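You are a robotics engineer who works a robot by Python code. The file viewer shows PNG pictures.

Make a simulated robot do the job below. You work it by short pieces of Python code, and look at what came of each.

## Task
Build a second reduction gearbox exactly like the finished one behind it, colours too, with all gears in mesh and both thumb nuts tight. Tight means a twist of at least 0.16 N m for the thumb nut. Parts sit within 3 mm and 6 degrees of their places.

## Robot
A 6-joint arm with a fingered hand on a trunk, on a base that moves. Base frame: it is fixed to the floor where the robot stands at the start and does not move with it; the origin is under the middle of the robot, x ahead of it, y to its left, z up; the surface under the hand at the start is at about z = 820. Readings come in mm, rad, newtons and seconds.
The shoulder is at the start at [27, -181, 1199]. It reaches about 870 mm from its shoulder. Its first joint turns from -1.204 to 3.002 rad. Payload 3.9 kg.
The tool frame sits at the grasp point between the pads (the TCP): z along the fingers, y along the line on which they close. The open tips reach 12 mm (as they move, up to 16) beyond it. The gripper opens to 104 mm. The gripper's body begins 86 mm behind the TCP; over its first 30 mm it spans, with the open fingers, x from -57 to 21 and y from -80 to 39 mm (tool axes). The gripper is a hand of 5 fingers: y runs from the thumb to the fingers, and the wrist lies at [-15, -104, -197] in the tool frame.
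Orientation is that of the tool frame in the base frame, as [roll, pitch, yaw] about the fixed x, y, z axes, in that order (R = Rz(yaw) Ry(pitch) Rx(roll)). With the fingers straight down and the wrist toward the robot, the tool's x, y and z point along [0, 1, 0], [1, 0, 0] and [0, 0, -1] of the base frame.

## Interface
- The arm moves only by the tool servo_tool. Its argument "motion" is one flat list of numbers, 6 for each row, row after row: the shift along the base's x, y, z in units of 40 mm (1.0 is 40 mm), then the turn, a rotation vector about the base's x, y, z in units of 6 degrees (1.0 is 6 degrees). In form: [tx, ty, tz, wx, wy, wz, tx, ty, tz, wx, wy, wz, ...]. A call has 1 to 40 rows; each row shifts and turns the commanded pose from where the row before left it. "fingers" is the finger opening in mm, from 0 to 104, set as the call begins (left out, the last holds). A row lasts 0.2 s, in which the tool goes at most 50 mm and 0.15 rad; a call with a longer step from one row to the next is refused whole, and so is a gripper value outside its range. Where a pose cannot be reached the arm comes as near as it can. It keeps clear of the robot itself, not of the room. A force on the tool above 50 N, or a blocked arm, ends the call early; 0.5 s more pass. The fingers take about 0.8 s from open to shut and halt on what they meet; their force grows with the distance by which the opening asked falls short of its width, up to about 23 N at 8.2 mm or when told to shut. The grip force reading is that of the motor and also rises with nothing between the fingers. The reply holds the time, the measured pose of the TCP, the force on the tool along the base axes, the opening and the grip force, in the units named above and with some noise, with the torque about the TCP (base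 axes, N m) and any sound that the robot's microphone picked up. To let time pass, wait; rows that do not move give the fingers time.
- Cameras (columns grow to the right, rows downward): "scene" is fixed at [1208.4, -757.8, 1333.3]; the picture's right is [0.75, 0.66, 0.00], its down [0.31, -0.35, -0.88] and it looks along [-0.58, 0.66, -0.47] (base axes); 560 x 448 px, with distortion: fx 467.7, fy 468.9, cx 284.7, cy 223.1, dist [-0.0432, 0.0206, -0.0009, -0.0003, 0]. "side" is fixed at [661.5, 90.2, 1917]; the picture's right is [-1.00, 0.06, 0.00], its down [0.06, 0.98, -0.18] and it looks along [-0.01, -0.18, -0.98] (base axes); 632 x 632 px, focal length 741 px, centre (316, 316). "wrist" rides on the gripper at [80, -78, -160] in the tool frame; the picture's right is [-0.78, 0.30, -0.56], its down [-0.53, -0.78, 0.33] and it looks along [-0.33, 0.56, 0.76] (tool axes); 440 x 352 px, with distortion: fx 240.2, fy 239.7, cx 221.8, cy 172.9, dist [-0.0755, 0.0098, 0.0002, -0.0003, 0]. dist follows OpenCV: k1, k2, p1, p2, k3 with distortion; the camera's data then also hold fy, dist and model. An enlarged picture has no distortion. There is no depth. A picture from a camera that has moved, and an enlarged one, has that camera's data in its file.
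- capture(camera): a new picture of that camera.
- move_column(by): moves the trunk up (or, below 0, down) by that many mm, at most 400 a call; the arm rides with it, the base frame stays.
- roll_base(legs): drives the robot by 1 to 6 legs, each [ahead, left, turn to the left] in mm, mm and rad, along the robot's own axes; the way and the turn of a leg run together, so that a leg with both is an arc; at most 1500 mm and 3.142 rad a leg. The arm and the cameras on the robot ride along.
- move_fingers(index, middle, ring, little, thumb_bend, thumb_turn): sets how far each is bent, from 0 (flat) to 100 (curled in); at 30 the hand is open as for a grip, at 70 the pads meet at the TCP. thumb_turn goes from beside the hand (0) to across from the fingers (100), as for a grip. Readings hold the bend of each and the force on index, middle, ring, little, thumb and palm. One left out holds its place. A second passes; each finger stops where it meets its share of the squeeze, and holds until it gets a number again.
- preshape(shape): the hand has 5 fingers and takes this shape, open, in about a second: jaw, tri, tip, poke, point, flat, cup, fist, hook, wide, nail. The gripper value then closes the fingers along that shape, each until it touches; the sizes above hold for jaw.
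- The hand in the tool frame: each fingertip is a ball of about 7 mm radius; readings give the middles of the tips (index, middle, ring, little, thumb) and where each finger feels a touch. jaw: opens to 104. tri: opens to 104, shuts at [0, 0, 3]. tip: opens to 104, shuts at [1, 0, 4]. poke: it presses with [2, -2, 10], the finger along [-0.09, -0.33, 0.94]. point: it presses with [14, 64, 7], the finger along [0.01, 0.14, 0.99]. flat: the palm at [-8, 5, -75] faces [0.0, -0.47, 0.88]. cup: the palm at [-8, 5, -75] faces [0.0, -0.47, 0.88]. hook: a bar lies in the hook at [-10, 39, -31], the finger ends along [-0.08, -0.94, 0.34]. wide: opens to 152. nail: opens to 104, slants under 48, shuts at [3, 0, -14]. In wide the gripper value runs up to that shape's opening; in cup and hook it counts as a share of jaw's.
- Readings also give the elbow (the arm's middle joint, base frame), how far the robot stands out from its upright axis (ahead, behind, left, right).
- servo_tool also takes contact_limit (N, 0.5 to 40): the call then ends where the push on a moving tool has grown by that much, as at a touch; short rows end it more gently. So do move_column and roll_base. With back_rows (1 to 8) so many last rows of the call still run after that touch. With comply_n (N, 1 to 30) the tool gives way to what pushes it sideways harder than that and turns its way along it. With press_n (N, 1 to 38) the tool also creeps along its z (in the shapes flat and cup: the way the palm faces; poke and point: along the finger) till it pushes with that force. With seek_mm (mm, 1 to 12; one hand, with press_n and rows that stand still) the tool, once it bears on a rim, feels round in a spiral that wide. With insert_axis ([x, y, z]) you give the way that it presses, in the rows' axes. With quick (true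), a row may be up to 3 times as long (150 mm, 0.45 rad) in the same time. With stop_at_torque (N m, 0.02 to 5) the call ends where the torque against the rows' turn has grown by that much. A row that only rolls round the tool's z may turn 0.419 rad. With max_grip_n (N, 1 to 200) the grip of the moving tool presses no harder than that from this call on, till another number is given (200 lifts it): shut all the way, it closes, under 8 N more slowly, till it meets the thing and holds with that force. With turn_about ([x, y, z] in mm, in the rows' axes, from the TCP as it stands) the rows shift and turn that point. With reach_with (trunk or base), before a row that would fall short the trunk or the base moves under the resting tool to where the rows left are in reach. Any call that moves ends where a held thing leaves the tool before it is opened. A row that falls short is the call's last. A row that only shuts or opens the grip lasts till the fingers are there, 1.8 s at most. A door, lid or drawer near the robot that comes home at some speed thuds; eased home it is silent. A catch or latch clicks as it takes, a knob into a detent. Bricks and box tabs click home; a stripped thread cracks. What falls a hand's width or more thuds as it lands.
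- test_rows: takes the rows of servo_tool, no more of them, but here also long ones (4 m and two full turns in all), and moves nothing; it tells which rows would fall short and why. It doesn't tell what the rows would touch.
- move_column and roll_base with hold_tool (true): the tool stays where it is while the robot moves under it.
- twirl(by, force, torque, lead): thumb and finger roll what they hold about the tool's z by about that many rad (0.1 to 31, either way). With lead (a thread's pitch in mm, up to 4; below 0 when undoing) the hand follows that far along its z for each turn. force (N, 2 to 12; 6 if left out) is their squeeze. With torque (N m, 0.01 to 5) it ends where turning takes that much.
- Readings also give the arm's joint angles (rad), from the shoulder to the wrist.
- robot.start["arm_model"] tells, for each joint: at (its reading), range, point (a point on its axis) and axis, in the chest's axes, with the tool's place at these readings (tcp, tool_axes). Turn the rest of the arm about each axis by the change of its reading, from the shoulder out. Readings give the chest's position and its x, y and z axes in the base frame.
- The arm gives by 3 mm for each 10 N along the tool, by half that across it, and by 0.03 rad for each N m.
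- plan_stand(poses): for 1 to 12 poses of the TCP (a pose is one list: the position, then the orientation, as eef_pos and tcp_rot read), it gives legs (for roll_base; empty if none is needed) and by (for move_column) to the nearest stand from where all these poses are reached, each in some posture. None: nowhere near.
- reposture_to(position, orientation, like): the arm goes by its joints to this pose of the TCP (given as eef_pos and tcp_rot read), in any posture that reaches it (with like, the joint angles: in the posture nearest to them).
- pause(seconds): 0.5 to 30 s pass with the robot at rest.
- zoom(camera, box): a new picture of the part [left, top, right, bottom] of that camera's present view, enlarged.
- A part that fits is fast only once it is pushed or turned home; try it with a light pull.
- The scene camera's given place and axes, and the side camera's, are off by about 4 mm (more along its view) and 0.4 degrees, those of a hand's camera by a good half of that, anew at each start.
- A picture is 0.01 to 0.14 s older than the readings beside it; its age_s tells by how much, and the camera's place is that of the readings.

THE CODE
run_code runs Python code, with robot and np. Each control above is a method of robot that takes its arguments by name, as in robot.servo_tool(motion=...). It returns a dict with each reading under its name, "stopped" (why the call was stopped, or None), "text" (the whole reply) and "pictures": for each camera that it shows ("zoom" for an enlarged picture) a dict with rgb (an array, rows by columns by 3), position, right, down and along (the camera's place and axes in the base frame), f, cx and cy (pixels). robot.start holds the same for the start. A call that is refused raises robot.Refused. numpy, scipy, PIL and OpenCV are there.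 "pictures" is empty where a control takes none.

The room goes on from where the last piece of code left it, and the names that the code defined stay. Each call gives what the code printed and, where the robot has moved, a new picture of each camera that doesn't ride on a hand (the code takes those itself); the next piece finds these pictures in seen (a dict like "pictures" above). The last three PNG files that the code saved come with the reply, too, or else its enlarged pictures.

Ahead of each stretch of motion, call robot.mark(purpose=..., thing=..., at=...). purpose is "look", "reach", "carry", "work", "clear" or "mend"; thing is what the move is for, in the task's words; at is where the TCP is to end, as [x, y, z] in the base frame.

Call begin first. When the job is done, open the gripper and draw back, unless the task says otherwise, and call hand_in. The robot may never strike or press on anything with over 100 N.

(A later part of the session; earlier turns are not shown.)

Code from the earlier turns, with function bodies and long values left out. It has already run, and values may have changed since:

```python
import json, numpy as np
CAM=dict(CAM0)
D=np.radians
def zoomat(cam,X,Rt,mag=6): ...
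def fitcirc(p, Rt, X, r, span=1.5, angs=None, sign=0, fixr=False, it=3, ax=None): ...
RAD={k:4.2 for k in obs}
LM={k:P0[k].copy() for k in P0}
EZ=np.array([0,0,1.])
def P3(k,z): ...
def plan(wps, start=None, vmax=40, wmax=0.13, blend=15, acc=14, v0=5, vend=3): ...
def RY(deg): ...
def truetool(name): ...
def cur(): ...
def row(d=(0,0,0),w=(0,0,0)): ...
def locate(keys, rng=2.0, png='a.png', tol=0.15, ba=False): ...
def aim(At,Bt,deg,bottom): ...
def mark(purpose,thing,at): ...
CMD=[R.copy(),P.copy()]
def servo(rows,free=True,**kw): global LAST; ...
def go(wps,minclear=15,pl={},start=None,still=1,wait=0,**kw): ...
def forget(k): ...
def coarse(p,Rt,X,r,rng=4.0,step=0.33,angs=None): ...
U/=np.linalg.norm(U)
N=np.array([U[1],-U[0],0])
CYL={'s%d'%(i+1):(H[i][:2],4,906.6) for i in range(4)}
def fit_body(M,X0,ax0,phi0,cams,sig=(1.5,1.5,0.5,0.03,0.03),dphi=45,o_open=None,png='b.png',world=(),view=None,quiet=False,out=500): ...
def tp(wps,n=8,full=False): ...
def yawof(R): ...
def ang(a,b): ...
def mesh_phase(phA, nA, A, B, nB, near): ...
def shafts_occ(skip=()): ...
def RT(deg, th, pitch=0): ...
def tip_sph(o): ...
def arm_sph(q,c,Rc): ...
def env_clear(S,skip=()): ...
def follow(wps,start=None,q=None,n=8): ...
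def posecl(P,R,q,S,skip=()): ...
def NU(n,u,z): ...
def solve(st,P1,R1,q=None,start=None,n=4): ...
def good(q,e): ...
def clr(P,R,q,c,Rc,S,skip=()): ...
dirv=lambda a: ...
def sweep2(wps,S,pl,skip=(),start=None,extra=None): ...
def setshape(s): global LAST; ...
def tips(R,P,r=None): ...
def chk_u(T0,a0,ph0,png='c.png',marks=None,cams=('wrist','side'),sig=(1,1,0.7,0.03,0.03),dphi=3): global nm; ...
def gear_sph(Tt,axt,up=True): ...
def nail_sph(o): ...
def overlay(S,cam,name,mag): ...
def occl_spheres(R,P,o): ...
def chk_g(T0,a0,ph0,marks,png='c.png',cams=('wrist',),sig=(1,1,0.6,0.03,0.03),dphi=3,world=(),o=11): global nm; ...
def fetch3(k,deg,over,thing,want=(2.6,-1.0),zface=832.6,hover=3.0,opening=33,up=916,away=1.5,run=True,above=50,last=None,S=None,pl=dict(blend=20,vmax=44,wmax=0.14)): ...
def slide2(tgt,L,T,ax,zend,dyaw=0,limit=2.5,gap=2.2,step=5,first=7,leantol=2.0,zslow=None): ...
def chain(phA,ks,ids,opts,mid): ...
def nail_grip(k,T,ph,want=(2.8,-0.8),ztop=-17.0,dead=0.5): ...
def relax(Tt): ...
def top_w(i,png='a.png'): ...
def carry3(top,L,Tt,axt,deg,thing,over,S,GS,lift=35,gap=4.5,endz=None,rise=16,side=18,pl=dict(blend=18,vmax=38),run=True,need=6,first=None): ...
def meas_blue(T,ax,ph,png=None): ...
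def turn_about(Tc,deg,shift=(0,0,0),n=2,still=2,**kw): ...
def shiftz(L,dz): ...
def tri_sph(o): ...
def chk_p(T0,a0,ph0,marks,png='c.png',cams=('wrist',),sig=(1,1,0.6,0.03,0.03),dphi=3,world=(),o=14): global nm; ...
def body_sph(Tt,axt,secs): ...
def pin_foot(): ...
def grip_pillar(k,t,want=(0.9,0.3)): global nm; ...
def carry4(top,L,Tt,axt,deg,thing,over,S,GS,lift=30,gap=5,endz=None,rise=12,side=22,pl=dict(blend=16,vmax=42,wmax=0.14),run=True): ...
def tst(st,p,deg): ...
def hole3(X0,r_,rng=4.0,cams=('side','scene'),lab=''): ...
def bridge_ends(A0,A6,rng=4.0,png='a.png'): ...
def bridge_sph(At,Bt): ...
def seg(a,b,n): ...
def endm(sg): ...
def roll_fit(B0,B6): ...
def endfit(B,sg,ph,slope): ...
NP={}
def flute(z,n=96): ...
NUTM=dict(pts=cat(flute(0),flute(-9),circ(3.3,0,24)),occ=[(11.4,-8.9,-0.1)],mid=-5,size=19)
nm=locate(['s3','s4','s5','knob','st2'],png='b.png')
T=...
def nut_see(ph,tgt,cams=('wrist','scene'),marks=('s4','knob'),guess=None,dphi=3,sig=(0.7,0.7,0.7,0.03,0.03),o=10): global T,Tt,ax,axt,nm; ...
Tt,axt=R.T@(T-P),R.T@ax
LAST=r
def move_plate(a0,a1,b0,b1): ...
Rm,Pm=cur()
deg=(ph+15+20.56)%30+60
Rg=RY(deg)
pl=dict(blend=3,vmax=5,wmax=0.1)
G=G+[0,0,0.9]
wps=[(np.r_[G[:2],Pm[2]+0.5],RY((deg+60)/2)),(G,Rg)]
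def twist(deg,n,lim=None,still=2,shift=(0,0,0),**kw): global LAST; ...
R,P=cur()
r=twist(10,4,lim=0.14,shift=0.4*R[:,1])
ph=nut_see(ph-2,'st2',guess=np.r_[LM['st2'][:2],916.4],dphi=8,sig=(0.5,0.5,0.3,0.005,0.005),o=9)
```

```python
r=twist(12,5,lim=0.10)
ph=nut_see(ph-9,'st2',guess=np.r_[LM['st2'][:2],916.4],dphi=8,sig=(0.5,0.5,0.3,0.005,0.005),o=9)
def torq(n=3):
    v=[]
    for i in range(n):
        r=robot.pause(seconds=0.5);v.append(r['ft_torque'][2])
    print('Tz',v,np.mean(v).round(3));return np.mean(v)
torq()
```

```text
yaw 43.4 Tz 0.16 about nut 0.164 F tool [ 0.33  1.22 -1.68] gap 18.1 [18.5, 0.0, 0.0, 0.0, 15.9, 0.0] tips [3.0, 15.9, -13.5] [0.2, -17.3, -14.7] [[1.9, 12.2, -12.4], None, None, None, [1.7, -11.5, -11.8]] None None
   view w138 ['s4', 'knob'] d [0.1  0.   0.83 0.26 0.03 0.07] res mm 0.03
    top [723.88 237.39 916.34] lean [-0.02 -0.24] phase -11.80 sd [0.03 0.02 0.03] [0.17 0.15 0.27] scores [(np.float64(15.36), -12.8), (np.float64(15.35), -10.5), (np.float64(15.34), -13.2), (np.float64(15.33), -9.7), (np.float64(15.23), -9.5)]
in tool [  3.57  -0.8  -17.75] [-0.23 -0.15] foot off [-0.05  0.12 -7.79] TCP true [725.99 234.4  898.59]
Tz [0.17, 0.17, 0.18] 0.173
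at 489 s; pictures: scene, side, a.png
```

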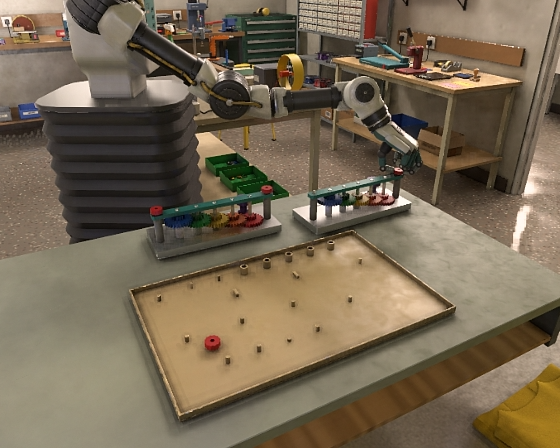

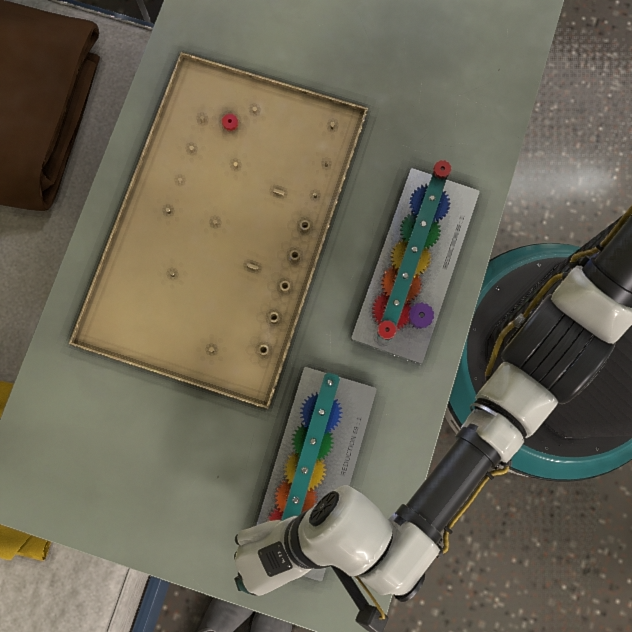

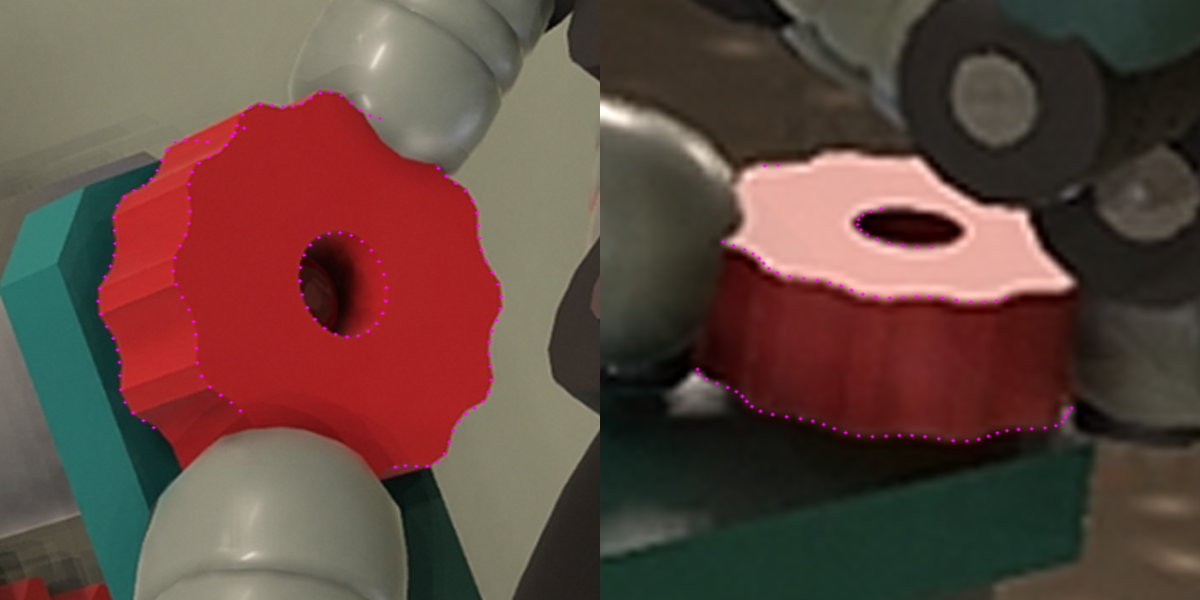

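```python
y0=yawof(cur()[0])
r=twist(27,7,lim=0.09)
ph=nut_see(ph-(y0-yawof(cur()[0]))+2,'st2',guess=np.r_[LM['st2'][:2],916.3],dphi=8,sig=(0.5,0.5,0.3,0.005,0.005),o=9)
torq()
```

```text
yaw 16.1 Tz 0.13 about nut 0.130 F tool [-2.24  0.43  0.03] gap 17.7 [13.0, 0.0, 0.0, 0.0, 17.7, 0.0] tips [3.0, 15.9, -13.5] [2.5, -16.6, -14.8] [[3.6, 12.0, -13.4], None, None, None, [3.8, -12.6, -13.9]] None None
   view w139 ['knob'] d [ 1.23 -1.04  0.45  0.71  0.6  -0.26] res mm 0.01
    top [723.91 237.37 916.27] lean [-0.14 -0.19] phase -33.99 sd [0.03 0.02 0.03] [0.2  0.19 0.28] scores [(np.float64(13.57), -34.3), (np.float64(13.52), -34.4), (np.float64(13.52), -34.9), (np.float64(13.51), -34.6), (np.float64(13.47), -34.7)]
in tool [  5.35  -1.48 -17.77] [-0.22 -0.42] foot off [ 0.    0.1  -7.86] TCP true [724.88 231.93 898.49]
Tz [0.14, 0.13, 0.14] 0.137
at 493 s; pictures: scene, side, a.png
```

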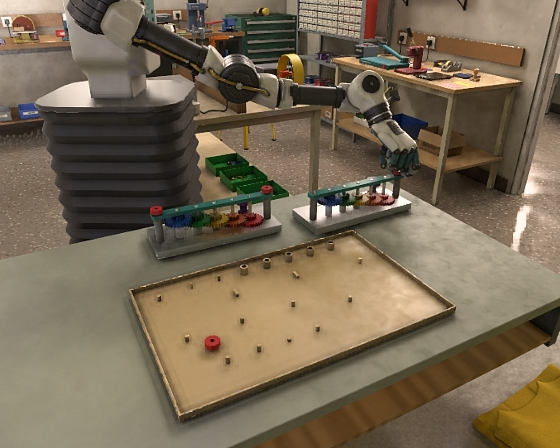

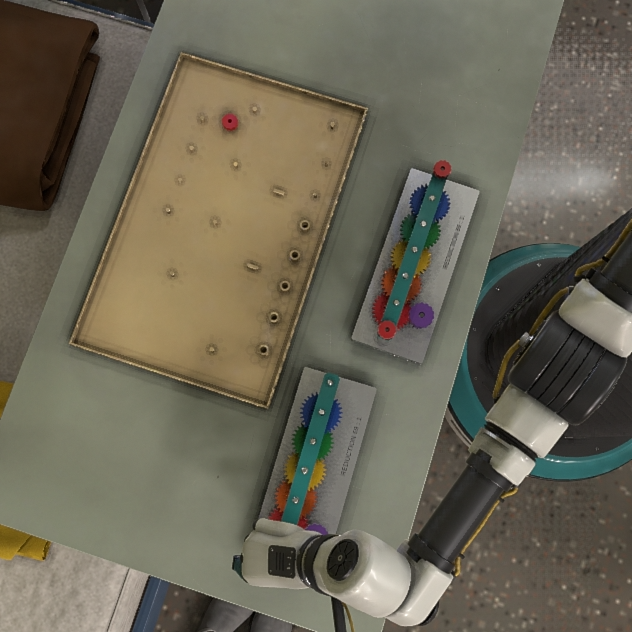

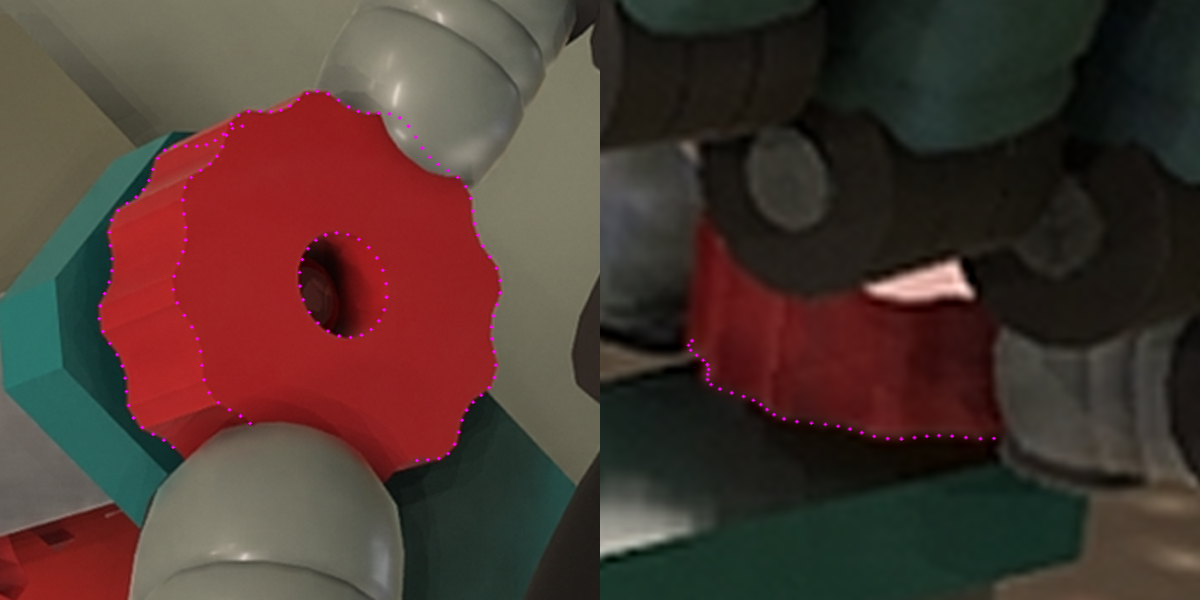

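```python
def regrip(k,deg,ztool=-17.6,opening=34,dz=0.0):
    Rtr,Ptr=truetool(nm);Rm,Pm=cur();OFF=Pm-Ptr
    Rg=RY(deg);G=T-Rg@np.array([2.9,-0.8,ztool])+OFF+[0,0,dz];print('go',G-Pm)
    pl=dict(blend=3,vmax=10,wmax=0.14)
    r=go([(G,Rg)],pl=pl,wait=2,still=2,fingers=opening,minclear=10);print(r['fingertips'],r.get('touch'));return r
r=regrip('st2',(ph+15+20.56)%30+60)
ph=nut_see(ph,'st2',guess=np.r_[LM['st2'][:2],916.3],dphi=5,sig=(0.5,0.5,0.3,0.005,0.005),o=17)
```

```text
go [1.54 3.78 0.18]
t 495.5 stop None pos [725.6, 237.2, 899.3] F [-1.2, -0.2, 0.4] T [-0.02, 0.01, 0.0] gap 33.2 grip 0.1 ff [0.1, 0.0, 0.0, 0.1, 0.0, 0.1]
    ['mean force: [-0.16, 0.22, -0.22]', "joints allow a turn about the tool's z of: [0.873, -0.698]"]
    meas-cmd [-0.16  1.04  0.77] [-1.85 -2.38 -3.36]
   rows 11 margin 0.22 clear 142 off [-0.16  1.04  0.77] [-1.85 -2.38 -3.36]
[[1.5, 23.9, -12.6], [-8.9, -2.8, -48.4], [-24.9, -7.1, -55.9], [-36.2, -9.6, -61.7], [2.0, -25.2, -16.0]] None
   view w140 ['s4', 'knob'] d [ 1.83  0.05 -0.14 -0.15  0.76 -0.07] res mm 0.02
    top [723.89 237.26 916.28] lean [ 0.11 -0.12] phase -33.16 sd [0.02 0.02 0.02] [0.11 0.1  0.22] scores [(np.float64(15.78), -33.7), (np.float64(15.77), -33.5), (np.float64(15.75), -33.8), (np.float64(15.72), -33.7), (np.float64(15.71), -33.6)]
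in tool [  1.18  -1.3  -17.  ] [-0.31  0.05] foot off [-0.07 -0.03 -7.86] TCP true [725.68 237.19 899.28]
at 496 s; pictures: scene, side, a.png
```

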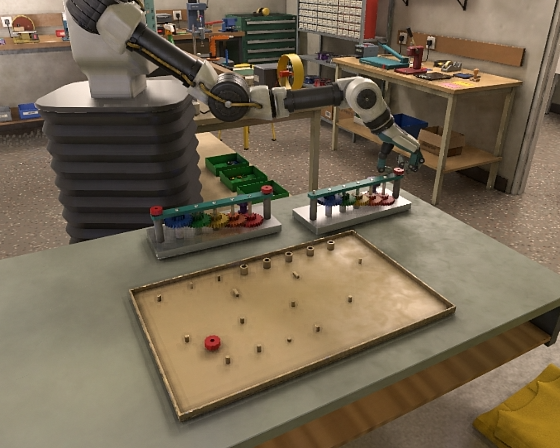

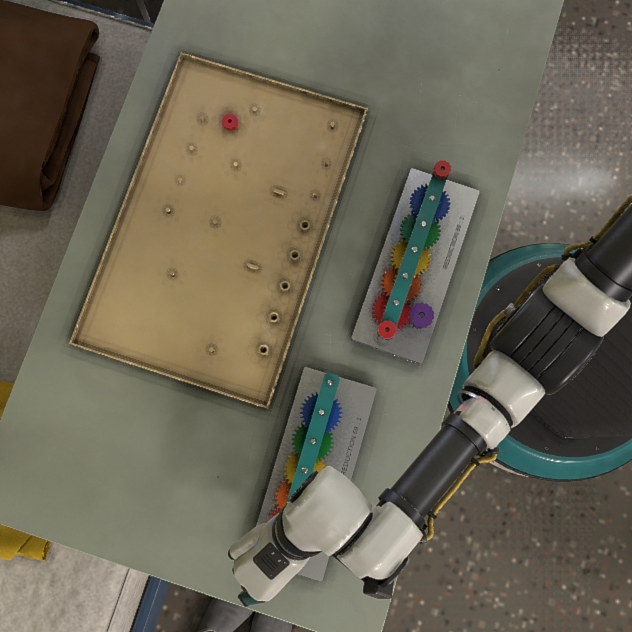

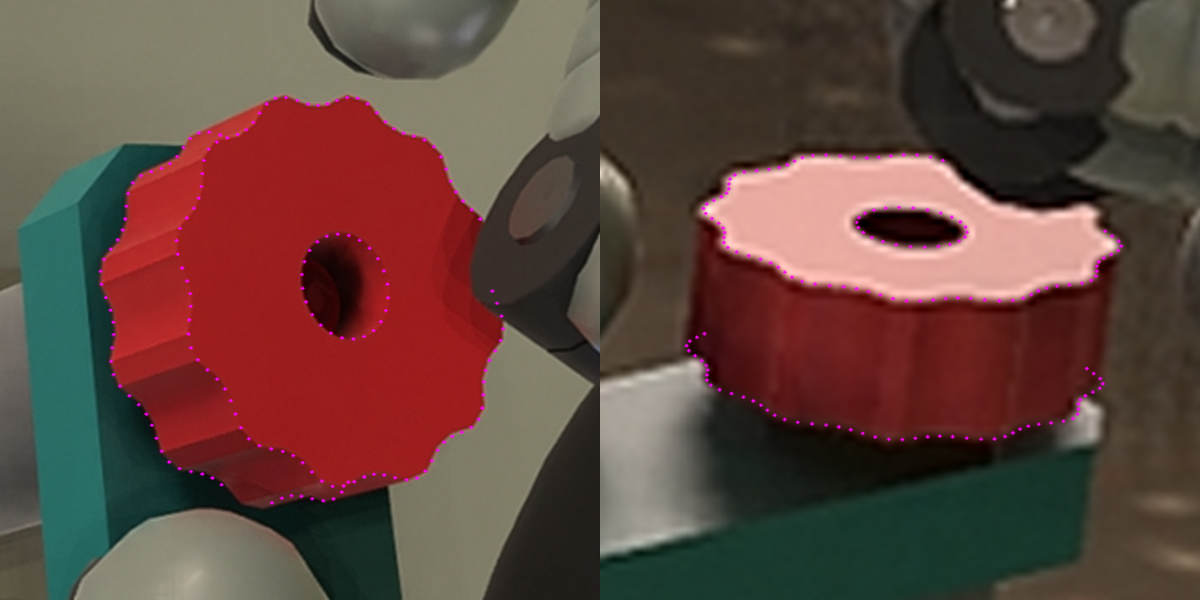

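```python
R,P=CMD
r=servo(row(-0.7*R[:,0]-0.3*R[:,1]+[0,0,-0.8])+row()*4,fingers=0,max_grip_n=21);print(r['fingertips'],r.get('touch'))
ph=nut_see(ph,'st2',guess=np.r_[LM['st2'][:2],916.3],dphi=2,sig=(0.5,0.5,0.3,0.005,0.005),o=9)
y0=yawof(cur()[0])
r=twist(33,11,lim=0.23)
torq(2)
ph=nut_see(ph-max(0,y0-yawof(cur()[0])-10),'st2',guess=np.r_[LM['st2'][:2],916.25],dphi=12,sig=(0.5,0.5,0.3,0.005,0.005),o=9)
```

```text
t 497.0 stop None pos [724.9, 236.3, 896.9] F [1.5, 1.4, 0.1] T [0.0, -0.03, -0.03] gap 18.3 grip 21.4 ff [20.6, 0.0, 0.0, 0.0, 18.0, 0.0]
    ['mean force: [1.03, 1.53, 0.28]', 'touch: [[2.8, 11.5, -13.6], -, -, -, [2.9, -12.8, -15.1]]', "joints allow a turn about the tool's z of: [0.873, -0.698]"]
    meas-cmd [-0.31  0.06 -0.72] [-2.68 -0.98 -3.98]
[[2.4, 15.7, -13.9], [-7.9, -2.5, -52.1], [-25.0, -7.3, -60.7], [-36.1, -8.3, -66.0], [3.4, -17.6, -15.9]] [[2.8, 11.5, -13.6], None, None, None, [2.9, -12.8, -15.1]]
   view w141 ['s4', 'knob'] d [ 1.77 -0.26  0.1   0.07  0.93  0.24] res mm 0.04
    top [723.85 237.29 916.36] lean [ 0.01 -0.26] phase -32.95 sd [0.02 0.02 0.02] [0.14 0.13 0.27] scores [(np.float64(15.51), -32.9), (np.float64(15.48), -33.1), (np.float64(15.45), -33.2), (np.float64(15.44), -33.3), (np.float64(15.43), -33.0)]
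in tool [  3.09  -1.02 -18.95] [-0.4  -0.13] foot off [-0.09  0.03 -7.78] TCP true [726.69 235.58 897.42]
yaw 45.1 Tz 0.18 about nut 0.175 F tool [ 0.83 -1.82  0.69] gap 17.4 [22.3, 0.1, 0.0, 0.0, 23.2, 0.1] tips [2.4, 15.7, -13.9] [0.3, -16.6, -16.3] [[3.7, 11.7, -14.2], None, None, None, [1.1, -12.2, -16.2]] stopped in row 7: the torque grew by the amount asked; the commanded pose is now the measured one None
Tz [0.28, 0.22] 0.25
   view w142 ['s4', 'knob'] d [ 0.89  1.42  0.49 -0.37  0.41 -0.1 ] res mm 0.05
    top [723.9  237.39 916.3 ] lean [ 0.01 -0.25] phase -37.66 sd [0.03 0.02 0.02] [0.16 0.14 0.28] scores [(np.float64(15.32), -37.9), (np.float64(15.27), -37.9), (np.float64(15.11), -37.7), (np.float64(15.11), -37.9), (np.float64(15.08), -37.8)]
in tool [  2.09  -0.91 -18.67] [-0.25  0.17] foot off [-0.04  0.12 -7.83] TCP true [725.68 235.89 897.63]
at 500 s; pictures: scene, side, a.png
```

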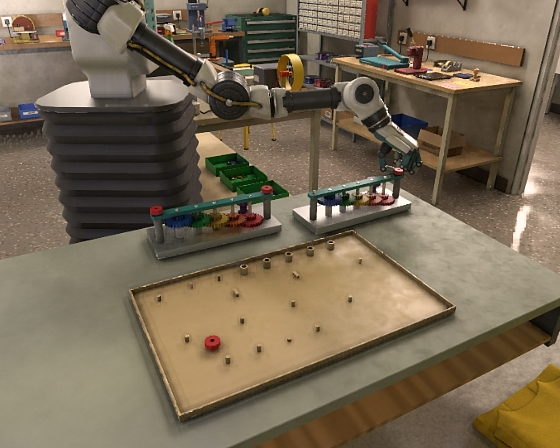

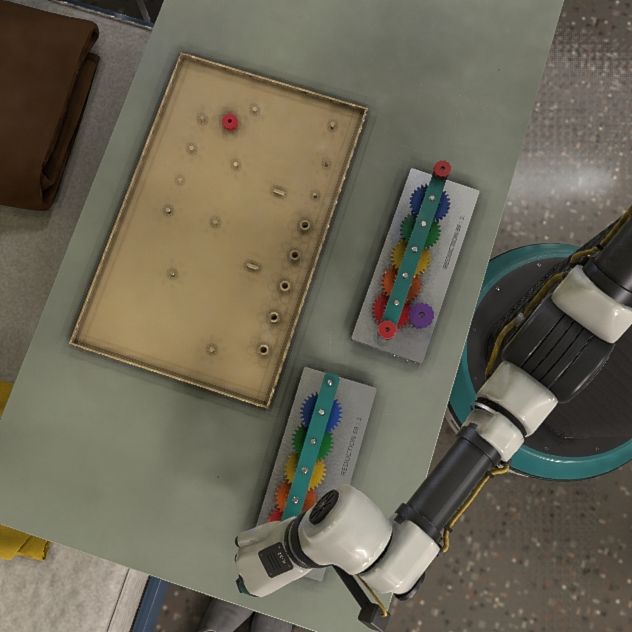

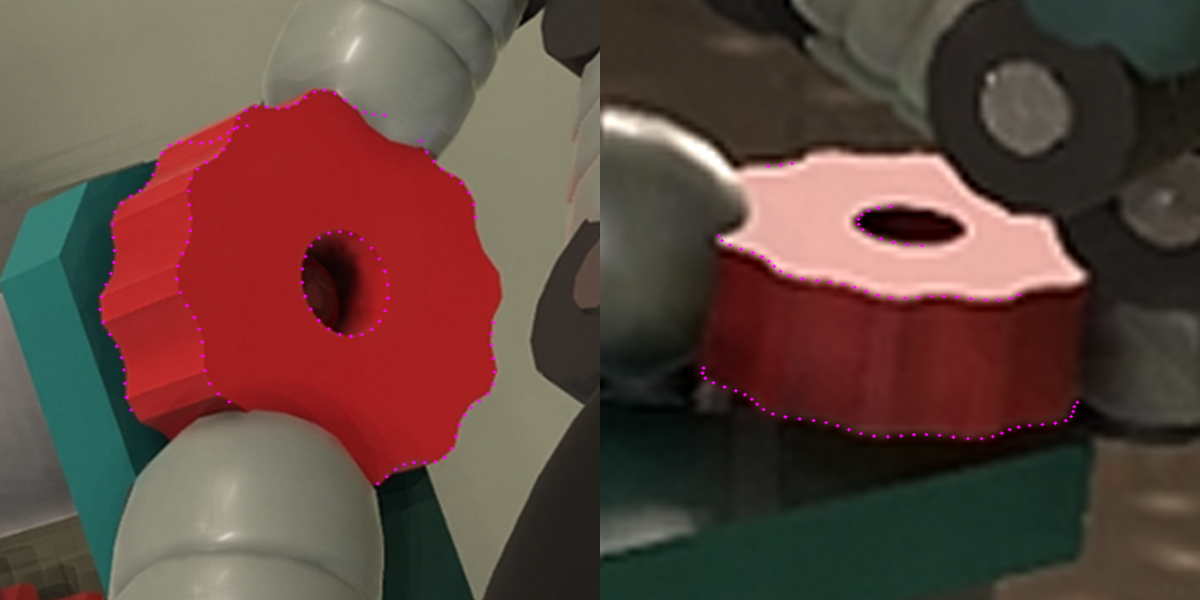

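```python
CYL['n2']=(LM['st2'][:2],12.6,916.4);CYL.pop('st2',None)
R,P=CMD;pl=dict(blend=25,vmax=46,wmax=0.14)
OFFT=np.array([0.4,1.0,-0.4])   # readings minus truth, as seen at the tray
for deg in (-49.6,-19.6):
    Rg=RY(deg);G=P3('nut1',824.6-7.2+2.3)-Rg@np.array([2.9,-0.6,0])+OFFT*[1,1,0]
    wps=[(P+[0,0,36],R),(np.array([785,-20,930]),RY(8)),(np.array([790,-270,895]),RY(deg*0.7)),(G+[0,0,45],Rg),(G,Rg)]
    print(deg);sweep2(wps,nail_sph(17.5),pl,skip=['nut1']+['bb%d'%i for i in range(26)]+['n2','pl2','s5'])
```

```text
-49.6
20 hand (6.0, 'table', 0, 19) arm (49.8, 'model', 14, 10) qmin [ 0.03 -0.14  0.81 -0.35 -1.62  0.42] qmax [ 0.86  0.93  1.39  0.31 -1.05  1.75] dq 0.12 every row is in reach
-19.6
20 hand (6.0, 'table', 0, 19) arm (49.8, 'model', 14, 10) qmin [-0.4  -0.14  0.81 -0.35 -1.5   0.42] qmax [ 0.86  1.2   1.5   0.52 -1.03  1.65] dq 0.19 every row is in reach
at 500 s; pictures: scene, side
```

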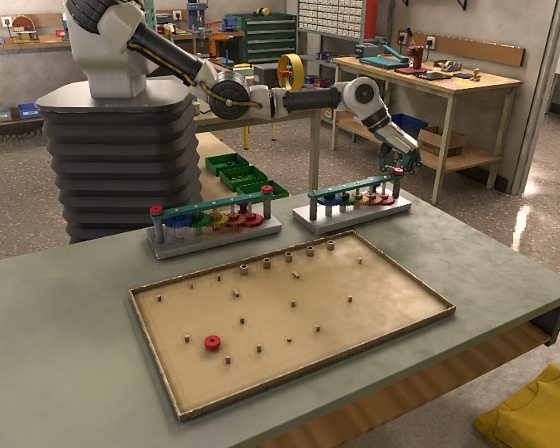

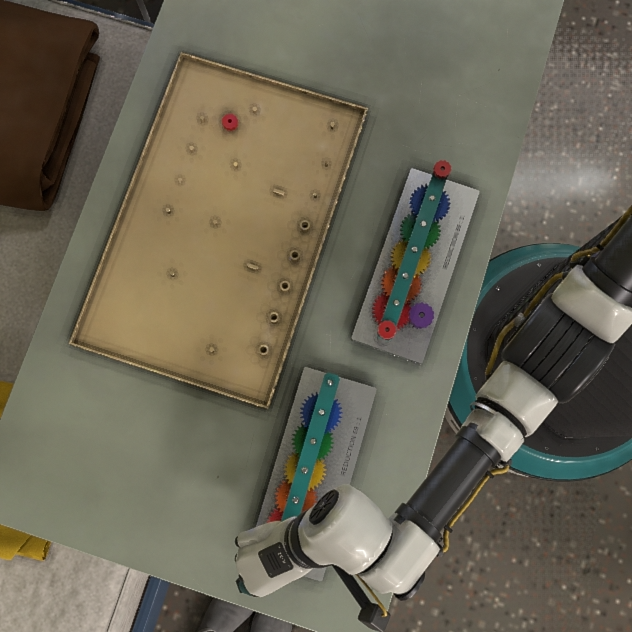

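```python
deg=-49.6;Rg=RY(deg);G=P3('nut1',824.6-7.2+2.3)-Rg@np.array([2.9,-0.6,0])+OFFT*[1,1,0]
wps=[(P+[0,0,42],R),(np.array([785,-20,932]),RY(8)),(np.array([790,-270,895]),RY(deg*0.7)),(G+[0,0,45],Rg),(G,Rg)]
rows,PP,RR=plan(wps,start=tuple(CMD),**pl);cl=[]
for j in range(4):
    for t in (0.5,1):
        Pa,Ra=(PP[j-1],RR[j-1]) if j else (P,R);P_=Pa+t*(PP[j]-Pa);S=nail_sph(17.5).copy();S[:,:3]=P_+S[:,:3]@RR[j].T;cl.append(env_clear(S,skip=['bb%d'%i for i in range(26)]))
print(cl)
assert min(c[0] for c in cl)>2.5
mark('reach','thumb nut',G)
r=go(wps,pl=pl,wait=3,still=2,fingers=35,minclear=10);print(r['fingertips'],r.get('sound'))
nm=locate(['nut1'],rng=3.0,png=None);forget(0);R,P=truetool(nm);print('true',P,'meas',cur()[1])
T,ax,ph=fit_body(NUTM,LM['nut1'],EZ,NP['nut1'],['wrist'],sig=(1,1,1,0.003,0.003),dphi=2,o_open=17,png='a.png',out=600);print('in tool',R.T@(T-P))
```

```text
[(3.9, 'n2', 7), (4.0, 'n2', 7), (7.7, 'n2', 7), (14.6, 'n2', 7), (22.1, 'n2', 0), (30.5, 'n2', 0), (37.6, 'n2', 0), (41.2, 's5', 7)]
t 507.0 stop None pos [761.7, -415.2, 820.7] F [0.3, 1.0, -0.5] T [0.0, -0.01, 0.01] gap 34.8 grip 0.0 ff [0.0, 0.0, 0.0, 0.1, 0.1, 0.1]
    ['mean force: [-0.1, 0.27, 0.2]', "joints allow a turn about the tool's z of: [0.698, -1.396]"]
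    meas-cmd [ 0.38 -0.54  1.45] [ 1.02 -3.63 -1.6 ]
   rows 26 margin 0.26 clear 50 off [ 0.38 -0.54  1.45] [ 1.02 -3.63 -1.6 ]
[[1.6, 25.1, -14.7], [-7.6, -3.7, -47.5], [-25.3, -6.8, -55.2], [-35.5, -8.6, -61.8], [0.7, -26.0, -14.3]] None
   view w143 ['nut1'] d [ 2.64  1.03 -0.11 -0.54  0.7  -0.1 ] res mm 0.02
true [ 760.89 -414.54  822.87] meas [ 762.6  -414.47  821.15]
    top [ 764.76 -412.5   837.91] lean [-0.02 -0.03] phase 4.90 sd [0.06 0.12 0.19] [0.14 0.14 0.25] scores [(np.float64(6.57), 5.4), (np.float64(6.54), 5.2), (np.float64(6.51), 6.1), (np.float64(6.47), 5.9), (np.float64(6.43), 3.5)]
in tool [  4.37  -0.62 -15.03]
at 507 s; pictures: scene, side, a.png
```

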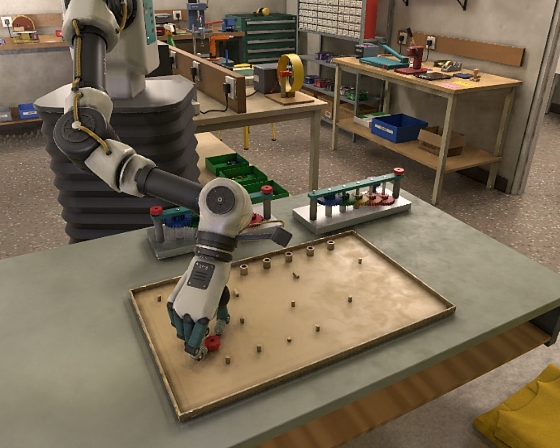

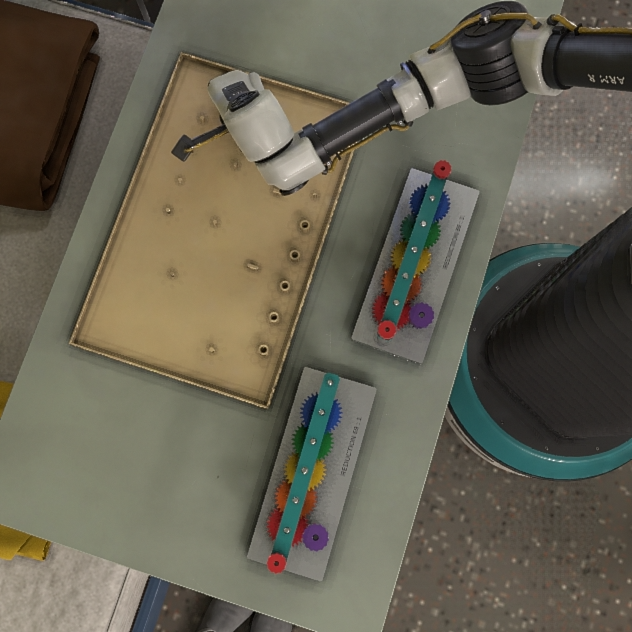

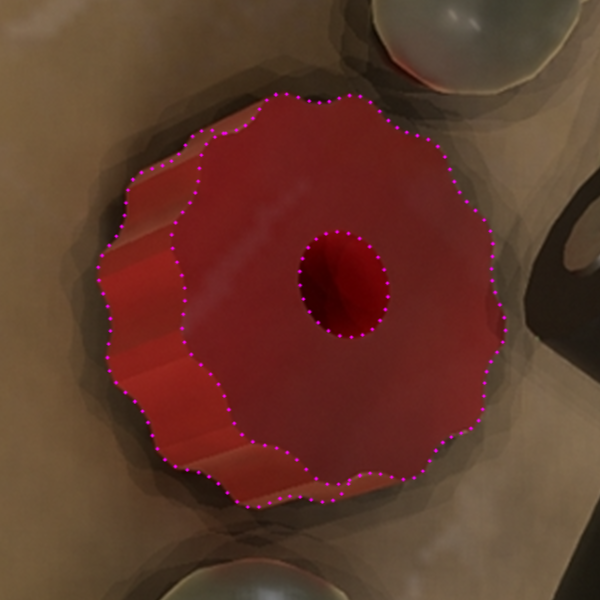

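```python
for k in ['st1','s1','s2','s3','s4','s5','knob']:
    X0=LM[k];p=zoomat('side',X0,CAM['side']);Xc=coarse(p,CAM['side'],X0,RAD[k],2);X,r_,e=fitcirc(p,CAM['side'],Xc,RAD[k],span=0.45,fixr=True);print(k,X-X0,round(e,2));LM[k]=X
    if k in CYL: CYL[k]=(X[:2],)+CYL[k][1:]
T2,a2,ph2=fit_body(NUTM,np.r_[LM['st2'][:2],916.3],EZ,-37.7,['side','scene'],sig=(.5,.5,.5,0.005,0.005),dphi=8,png='b.png',out=400)
R,P=CMD
r=servo(row(1.1*R[:,0]+[0,0,-2.2])+row());
r=servo(row()*5,fingers=0,max_grip_n=5);print(r['fingertips'],r.get('touch'))
if r['finger_gap']>17:
    mark('carry','thumb nut',P3('st1',903))
    r=servo(row([0,0,6])+row([0,0,8])+row([0,0,6])+row()*2);print(r['fingertips'],r.get('touch'))
    nm=locate([]);R,P=truetool(nm)
    T,ax,ph=fit_body(NUTM,P+R@np.array([3.2,-1.0,-17.7]),EZ,5,['wrist'],sig=(1,1,1,0.05,0.05),dphi=6,o_open=10,png='a.png',out=600)
    Tt,axt=R.T@(T-P),R.T@ax;print(Tt,np.degrees(axt[:2]))
```

```text
st1 [ 0.01 -0.09  0.  ] 0.11
s1 [-0.2   0.29  0.  ] 0.17
s2 [-0.2   0.23  0.  ] 0.14
s3 [-0.01 -0.08  0.  ] 0.1
s4 [-0.3   0.13  0.  ] 0.09
s5 [-0.52  0.21  0.  ] 0.11
knob [-0.39  0.11  0.  ] 0.04
    top [723.59 237.46 916.12] lean [ 0.01 -0.1 ] phase -36.49 sd [0.01 0.02 0.02] [0.09 0.1  0.18] scores [(np.float64(16.52), -35.9), (np.float64(16.48), -36.3), (np.float64(16.48), -36.6), (np.float64(16.48), -36.2), (np.float64(16.47), -36.2)]
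t 507.8 stop None pos [763.1, -415.1, 819.2] F [0.2, -0.7, -0.4] T [-0.01, -0.02, -0.03] gap 34.8 grip 0.1 ff [0.0, 0.0, 0.1, 0.1, 0.0, 0.1]
    ["joints allow a turn about the tool's z of: [0.524, -1.396]"]
    meas-cmd [-0.15 -0.97  1.11] [ 0.67 -2.57 -1.88]
t 509.9 stop None pos [763.1, -415.1, 819.2] F [1.0, -0.7, 0.2] T [-0.04, 0.01, 0.01] gap 19.3 grip 4.6 ff [5.2, 0.1, 0.1, 0.1, 5.1, 0.0]
    ['mean force: [0.03, 0.09, -0.07]', 'touch: [[3.0, 10.9, -14.1], -, -, -, [1.9, -13.1, -14.7]]', "joints allow a turn about the tool's z of: [0.524, -1.396]"]
    meas-cmd [-0.12 -0.77  0.83] [ 0.51 -1.91 -1.42]
[[3.8, 15.8, -12.1], [-7.4, -2.8, -56.8], [-25.1, -6.2, -62.3], [-35.8, -7.0, -69.1], [2.2, -18.6, -14.7]] [[3.0, 10.9, -14.1], None, None, None, [1.9, -13.1, -14.7]]
t 511.0 stop None pos [763.9, -413.4, 837.4] F [0.2, 0.0, -0.5] T [-0.02, 0.0, -0.02] gap 19.3 grip 4.6 ff [5.1, 0.0, 0.0, 0.0, 5.1, 0.2]
    ['mean force: [0.36, 0.11, 0.02]', 'touch: [[3.1, 11.8, -14.3], -, -, -, [2.0, -12.9, -14.9]]', "joints allow a turn about the tool's z of: [0.698, -1.396]"]
    meas-cmd [ 0.75  0.71 -1.18] [-0.06 -1.51 -0.29]
[[3.8, 15.8, -12.1], [-7.4, -2.8, -56.8], [-25.5, -6.7, -63.6], [-35.8, -6.2, -69.9], [2.2, -18.6, -14.7]] [[3.1, 11.8, -14.3], None, None, None, [2.0, -12.9, -14.9]]
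   view w144 no marks
    top [ 767.19 -410.72  854.99] lean [ 0.67 -1.67] phase 5.97 sd [0.07 0.16 0.24] [0.28 0.28 0.32] scores [(np.float64(7.06), 6.9), (np.float64(7.01), 5.1), (np.float64(6.99), 5.8), (np.float64(6.95), 5.7), (np.float64(6.94), 5.2)]
[  3.81  -1.52 -18.05] [0.23 1.85]
at 511 s; pictures: scene, side, b.png, a.png
```

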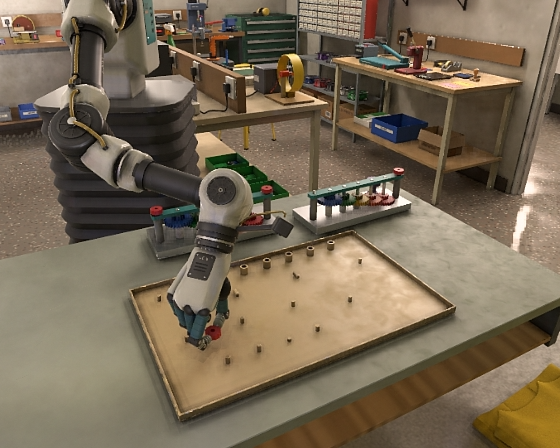

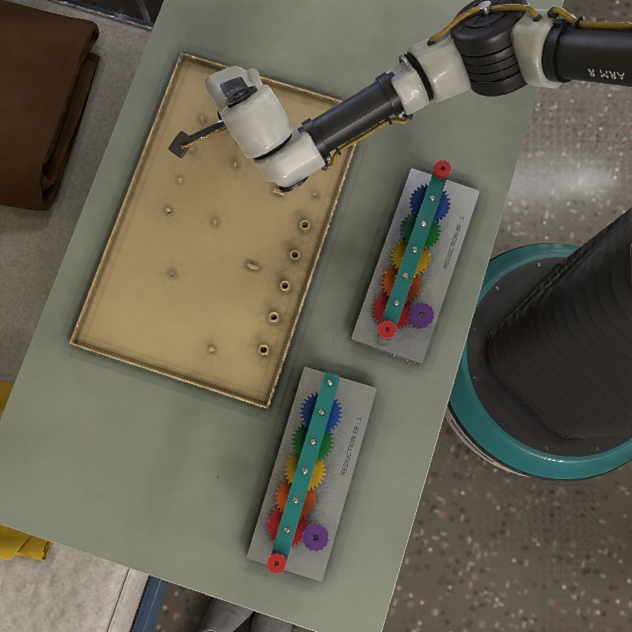

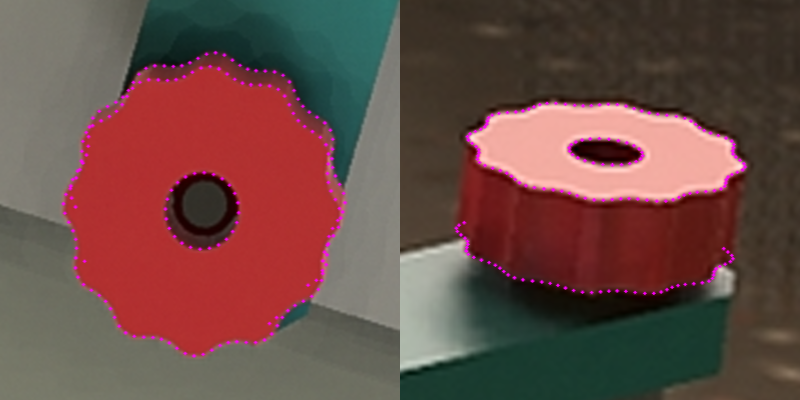

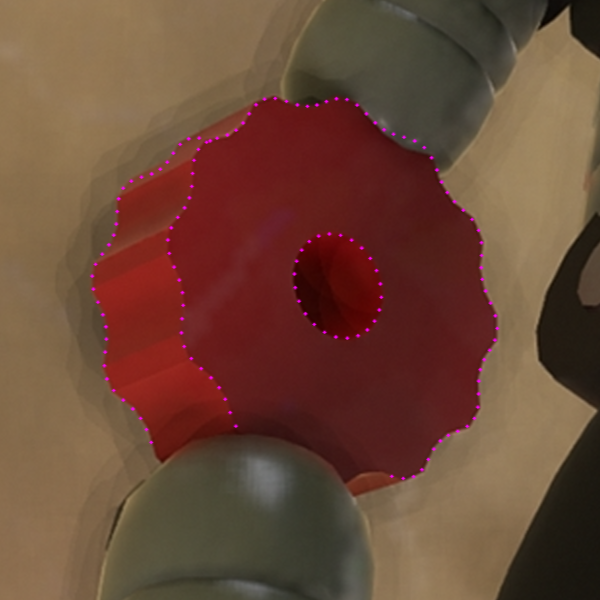

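```python
CYL.pop('nut1',None);GS=body_sph(Tt,axt,[(4.5,12.6,4.5),(9,7,3)])
deg=62;axh=axt*0.5+0.5*np.array([0,0,-1.]);axh/=np.linalg.norm(axh)
Ph,Rh=aim(Tt-12*axt,Tt-12*axt+12*axh,deg,LM['st1']+[0,0,5]);R,P=CMD
pl=dict(blend=20,vmax=42,wmax=0.14)
wps=[(P+[0,10,45],RY(-45)),(np.array([745,-200,918]),RY(8)),(Ph+[0,0,13]+22*N-14*U,Rh),(Ph,Rh)]
sweep2(wps,nail_sph(10),pl);sweep2(wps,GS,pl)
Pd=Ph-[0,0,12]
for d in (80,-10,-25,-40):
    print(d,tp(wps+[(Pd,RY(deg)),(Pd,RY((deg+d)/2)),(Pd,RY(d))],n=5,full=True)[:100]);sweep2([(Pd,RY(d))],nail_sph(10),pl,skip=['st1'],start=(RY(deg),Pd))
```

```text
19 hand (11.2, 'st1', 7, 18) arm (49.0, 'model', 13, 14) qmin [-0.12  0.31  1.22  0.26 -1.51  0.11] qmax [ 0.16  1.02  1.98  0.39 -1.36  1.76] dq 0.15 every row is in reach
19 hand (4.9, 'st1', 21, 18) arm (49.0, 'model', 13, 14) qmin [-0.12  0.31  1.22  0.26 -1.51  0.11] qmax [ 0.16  1.02  1.98  0.39 -1.36  1.76] dq 0.15 every row is in reach
80 every row is in reach
6 hand (1.5, 'bb2', 0, 0) arm (46.4, 'model', 14, 4) qmin [ 0.15  0.3   1.91  0.28 -1.42 -0.16] qmax [ 0.17  0.42  1.94  0.57 -1.4   0.08] dq 0.09 every row is in reach
-10 every row is in reach
13 hand (1.5, 'bb1', 0, 1) arm (57.4, 'model', 14, 0) qmin [ 0.15 -0.08  1.61 -0.69 -1.67  0.1 ] qmax [ 0.34  0.29  1.94  0.25 -1.42  1.09] dq 0.13 would fall short: row 8, 9, 10, 11 (row 8: the arm is stretched; short by 1.0 mm and 0.07 rad; the last pose is in reach with the trunk moved by -250.0 mm; with
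-25 every row is in reach
15 hand (1.5, 'bb1', 0, 1) arm (57.4, 'model', 14, 0) qmin [ 0.15 -0.09  1.49 -0.75 -1.79  0.1 ] qmax [ 0.41  0.29  1.94  0.25 -1.42  1.33] dq 0.13 would fall short: row 8, 9, 10, 11, 12, 13 (row 8: the arm is stretched; short by 1.0 mm and 0.07 rad; the last pose is in reach with the trunk moved by -200.0 
-40 every row is in reach
17 hand (1.5, 'bb1', 0, 1) arm (57.4, 'model', 14, 0) qmin [ 0.15 -0.09  1.36 -0.76 -1.91  0.1 ] qmax [ 0.49  0.29  1.94  0.25 -1.42  1.57] dq 0.13 would fall short: row 8, 9, 10, 11, 12, 13, 14, 15 (row 8: the arm is stretched; short by 1.0 mm and 0.07 rad; the last pose is in reach with the trunk moved by
at 511 s; pictures: scene, side
```

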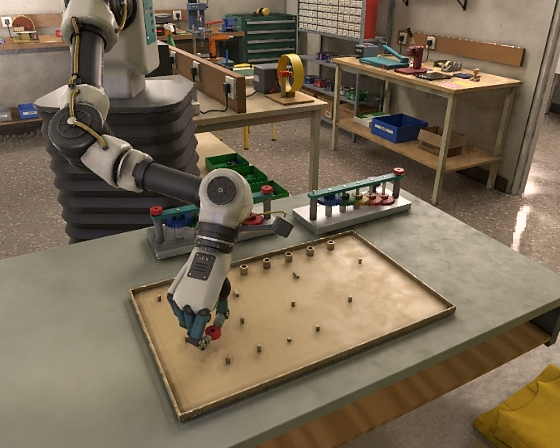

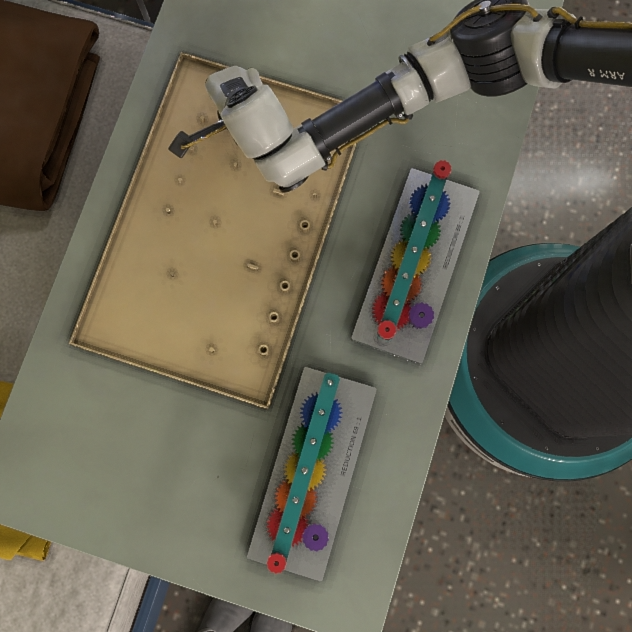

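```python
r=go(wps,pl=pl,still=2,minclear=10);print(r['fingertips'],r.get('touch'))
MK=('s1','s2','s3')
ph=nut_see(6+deg+49.6,'st1',marks=MK)
```

```text
t 515.3 stop None pos [642.7, 5.1, 909.1] F [1.3, 0.2, 0.0] T [-0.02, -0.03, 0.01] gap 19.3 grip 5.4 ff [5.0, 0.0, 0.0, 0.0, 4.9, 0.0]
    ['mean force: [0.1, 0.44, 0.0]', 'touch: [[3.1, 11.0, -13.9], -, -, -, [2.3, -13.0, -14.7]]', "joints allow a turn about the tool's z of: [1.92, -1.571]"]
    meas-cmd [ 0.35 -0.15 -2.22] [-2.23 -2.56 -7.48]
   rows 21 margin 0.5 clear 49 off [ 0.35 -0.15 -2.22] [-2.23 -2.56 -7.48]
[[3.8, 15.8, -12.1], [-7.4, -2.8, -56.8], [-25.5, -6.7, -63.6], [-35.8, -6.2, -69.9], [2.2, -18.6, -14.7]] [[3.1, 11.0, -13.9], None, None, None, [2.3, -13.0, -14.7]]
   view w145 ['s1', 's2', 's3'] d [-0.04 -0.76  0.33  0.08  0.41  1.26] res mm 0.15
    top [638.13   8.12 927.47] lean [0.71 0.72] phase 117.45 sd [0.02 0.02 0.02] [0.17 0.15 0.26] scores [(np.float64(15.54), 117.5), (np.float64(15.48), 118.0), (np.float64(15.34), 116.9), (np.float64(15.33), 117.3), (np.float64(15.3), 117.6)]
in tool [  4.25  -1.87 -18.63] [0.   1.94] foot off [-0.14  1.    3.24] TCP true [642.57   6.33 908.88]
at 515 s; pictures: scene, side, a.png
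```

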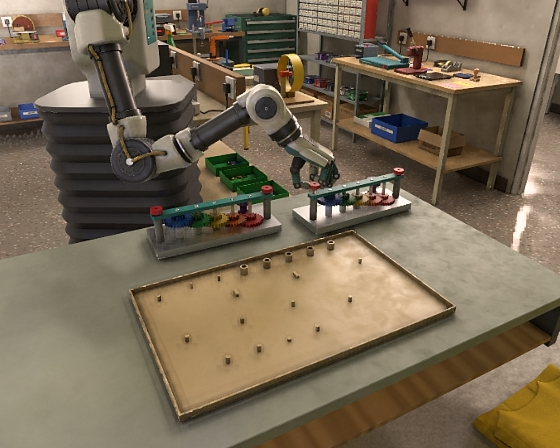

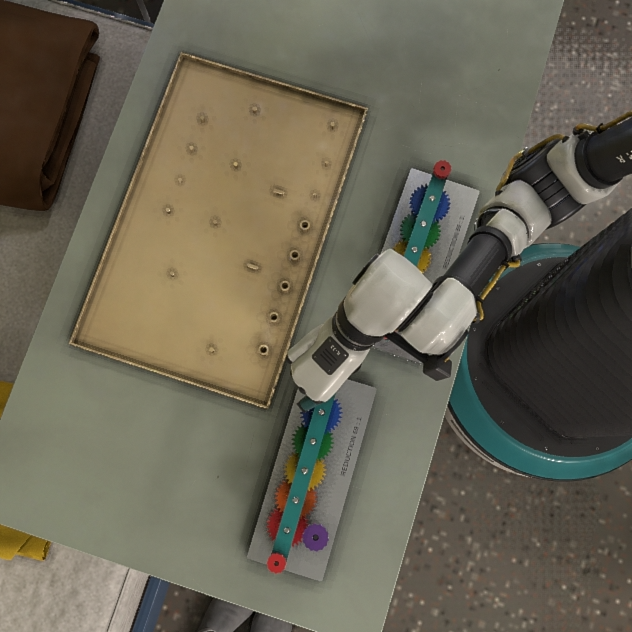

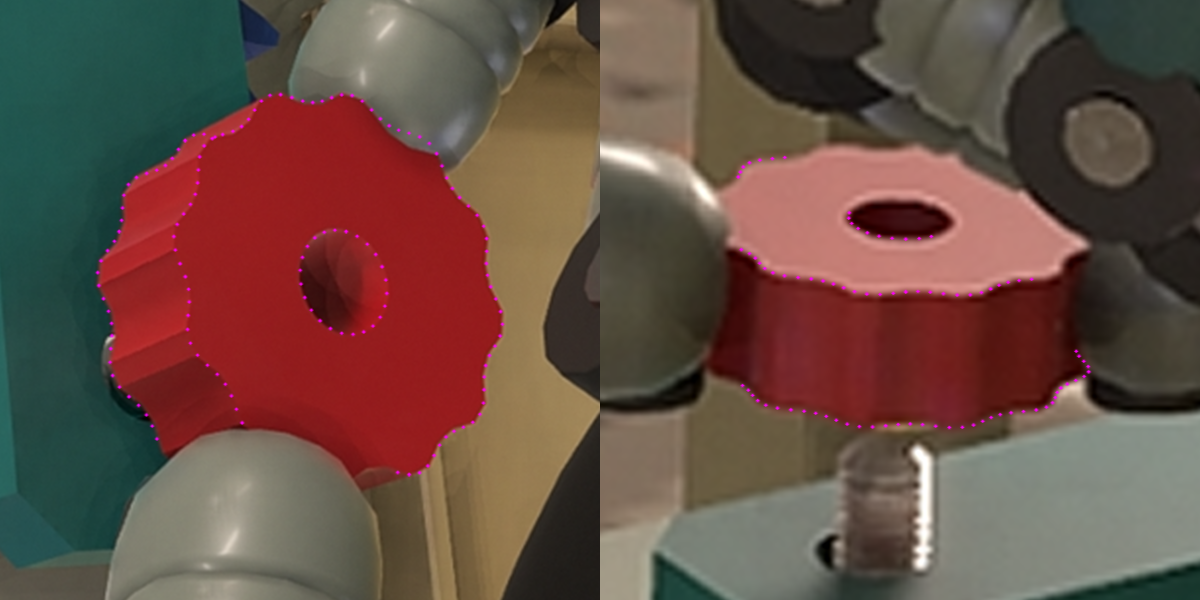

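```python
r=servo(row([0.1,-0.6,-1.0])+row([0,0,-0.8])+row([0,0,-1.2])*3+row([0,0,-0.9])*4+row(),contact_limit=1.8);print(r.get('touch'),r.get('sound'))
ph=nut_see(ph,'st1',marks=MK)
```

```text
t 517.9 stop stopped in row 10: the force on the tool changed by as much as was asked; the commanded pose now lies on the row's line, as far along as the tool got pos [642.4, 5.8, 903.2] F [0.6, 2.0, -1.2] T [-0.01, 0.0, 0.01] gap 19.3 grip 5.4 ff [6.0, 0.0, 0.0, 0.0, 4.2, 0.0]
    ['touch: [[3.6, 11.2, -14.3], -, -, -, [2.6, -13.1, -15.2]]', "joints allow a turn about the tool's z of: [1.92, -1.571]", "stopped in row 10: the force on the tool changed by as much as was asked; the commanded pose now lies on the row's line, as far along as the tool got"]
[[3.6, 11.2, -14.3], None, None, None, [2.6, -13.1, -15.2]] None
   view w146 ['s1', 's2', 's3'] d [-1.04 -0.    0.26 -0.29 -0.29  0.68] res mm 0.07
    top [638.01   7.39 919.99] lean [ 0.15 -0.5 ] phase 117.50 sd [0.02 0.02 0.02] [0.19 0.16 0.26] scores [(np.float64(15.91), 116.1), (np.float64(15.71), 118.4), (np.float64(15.69), 117.7), (np.float64(15.68), 117.8), (np.float64(15.67), 118.0)]
in tool [  4.13  -1.72 -18.12] [-0.57  0.62] foot off [-0.13  0.52 -4.24] TCP true [642.23   5.54 901.91]
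at 518 s; pictures: scene, side, a.png
```

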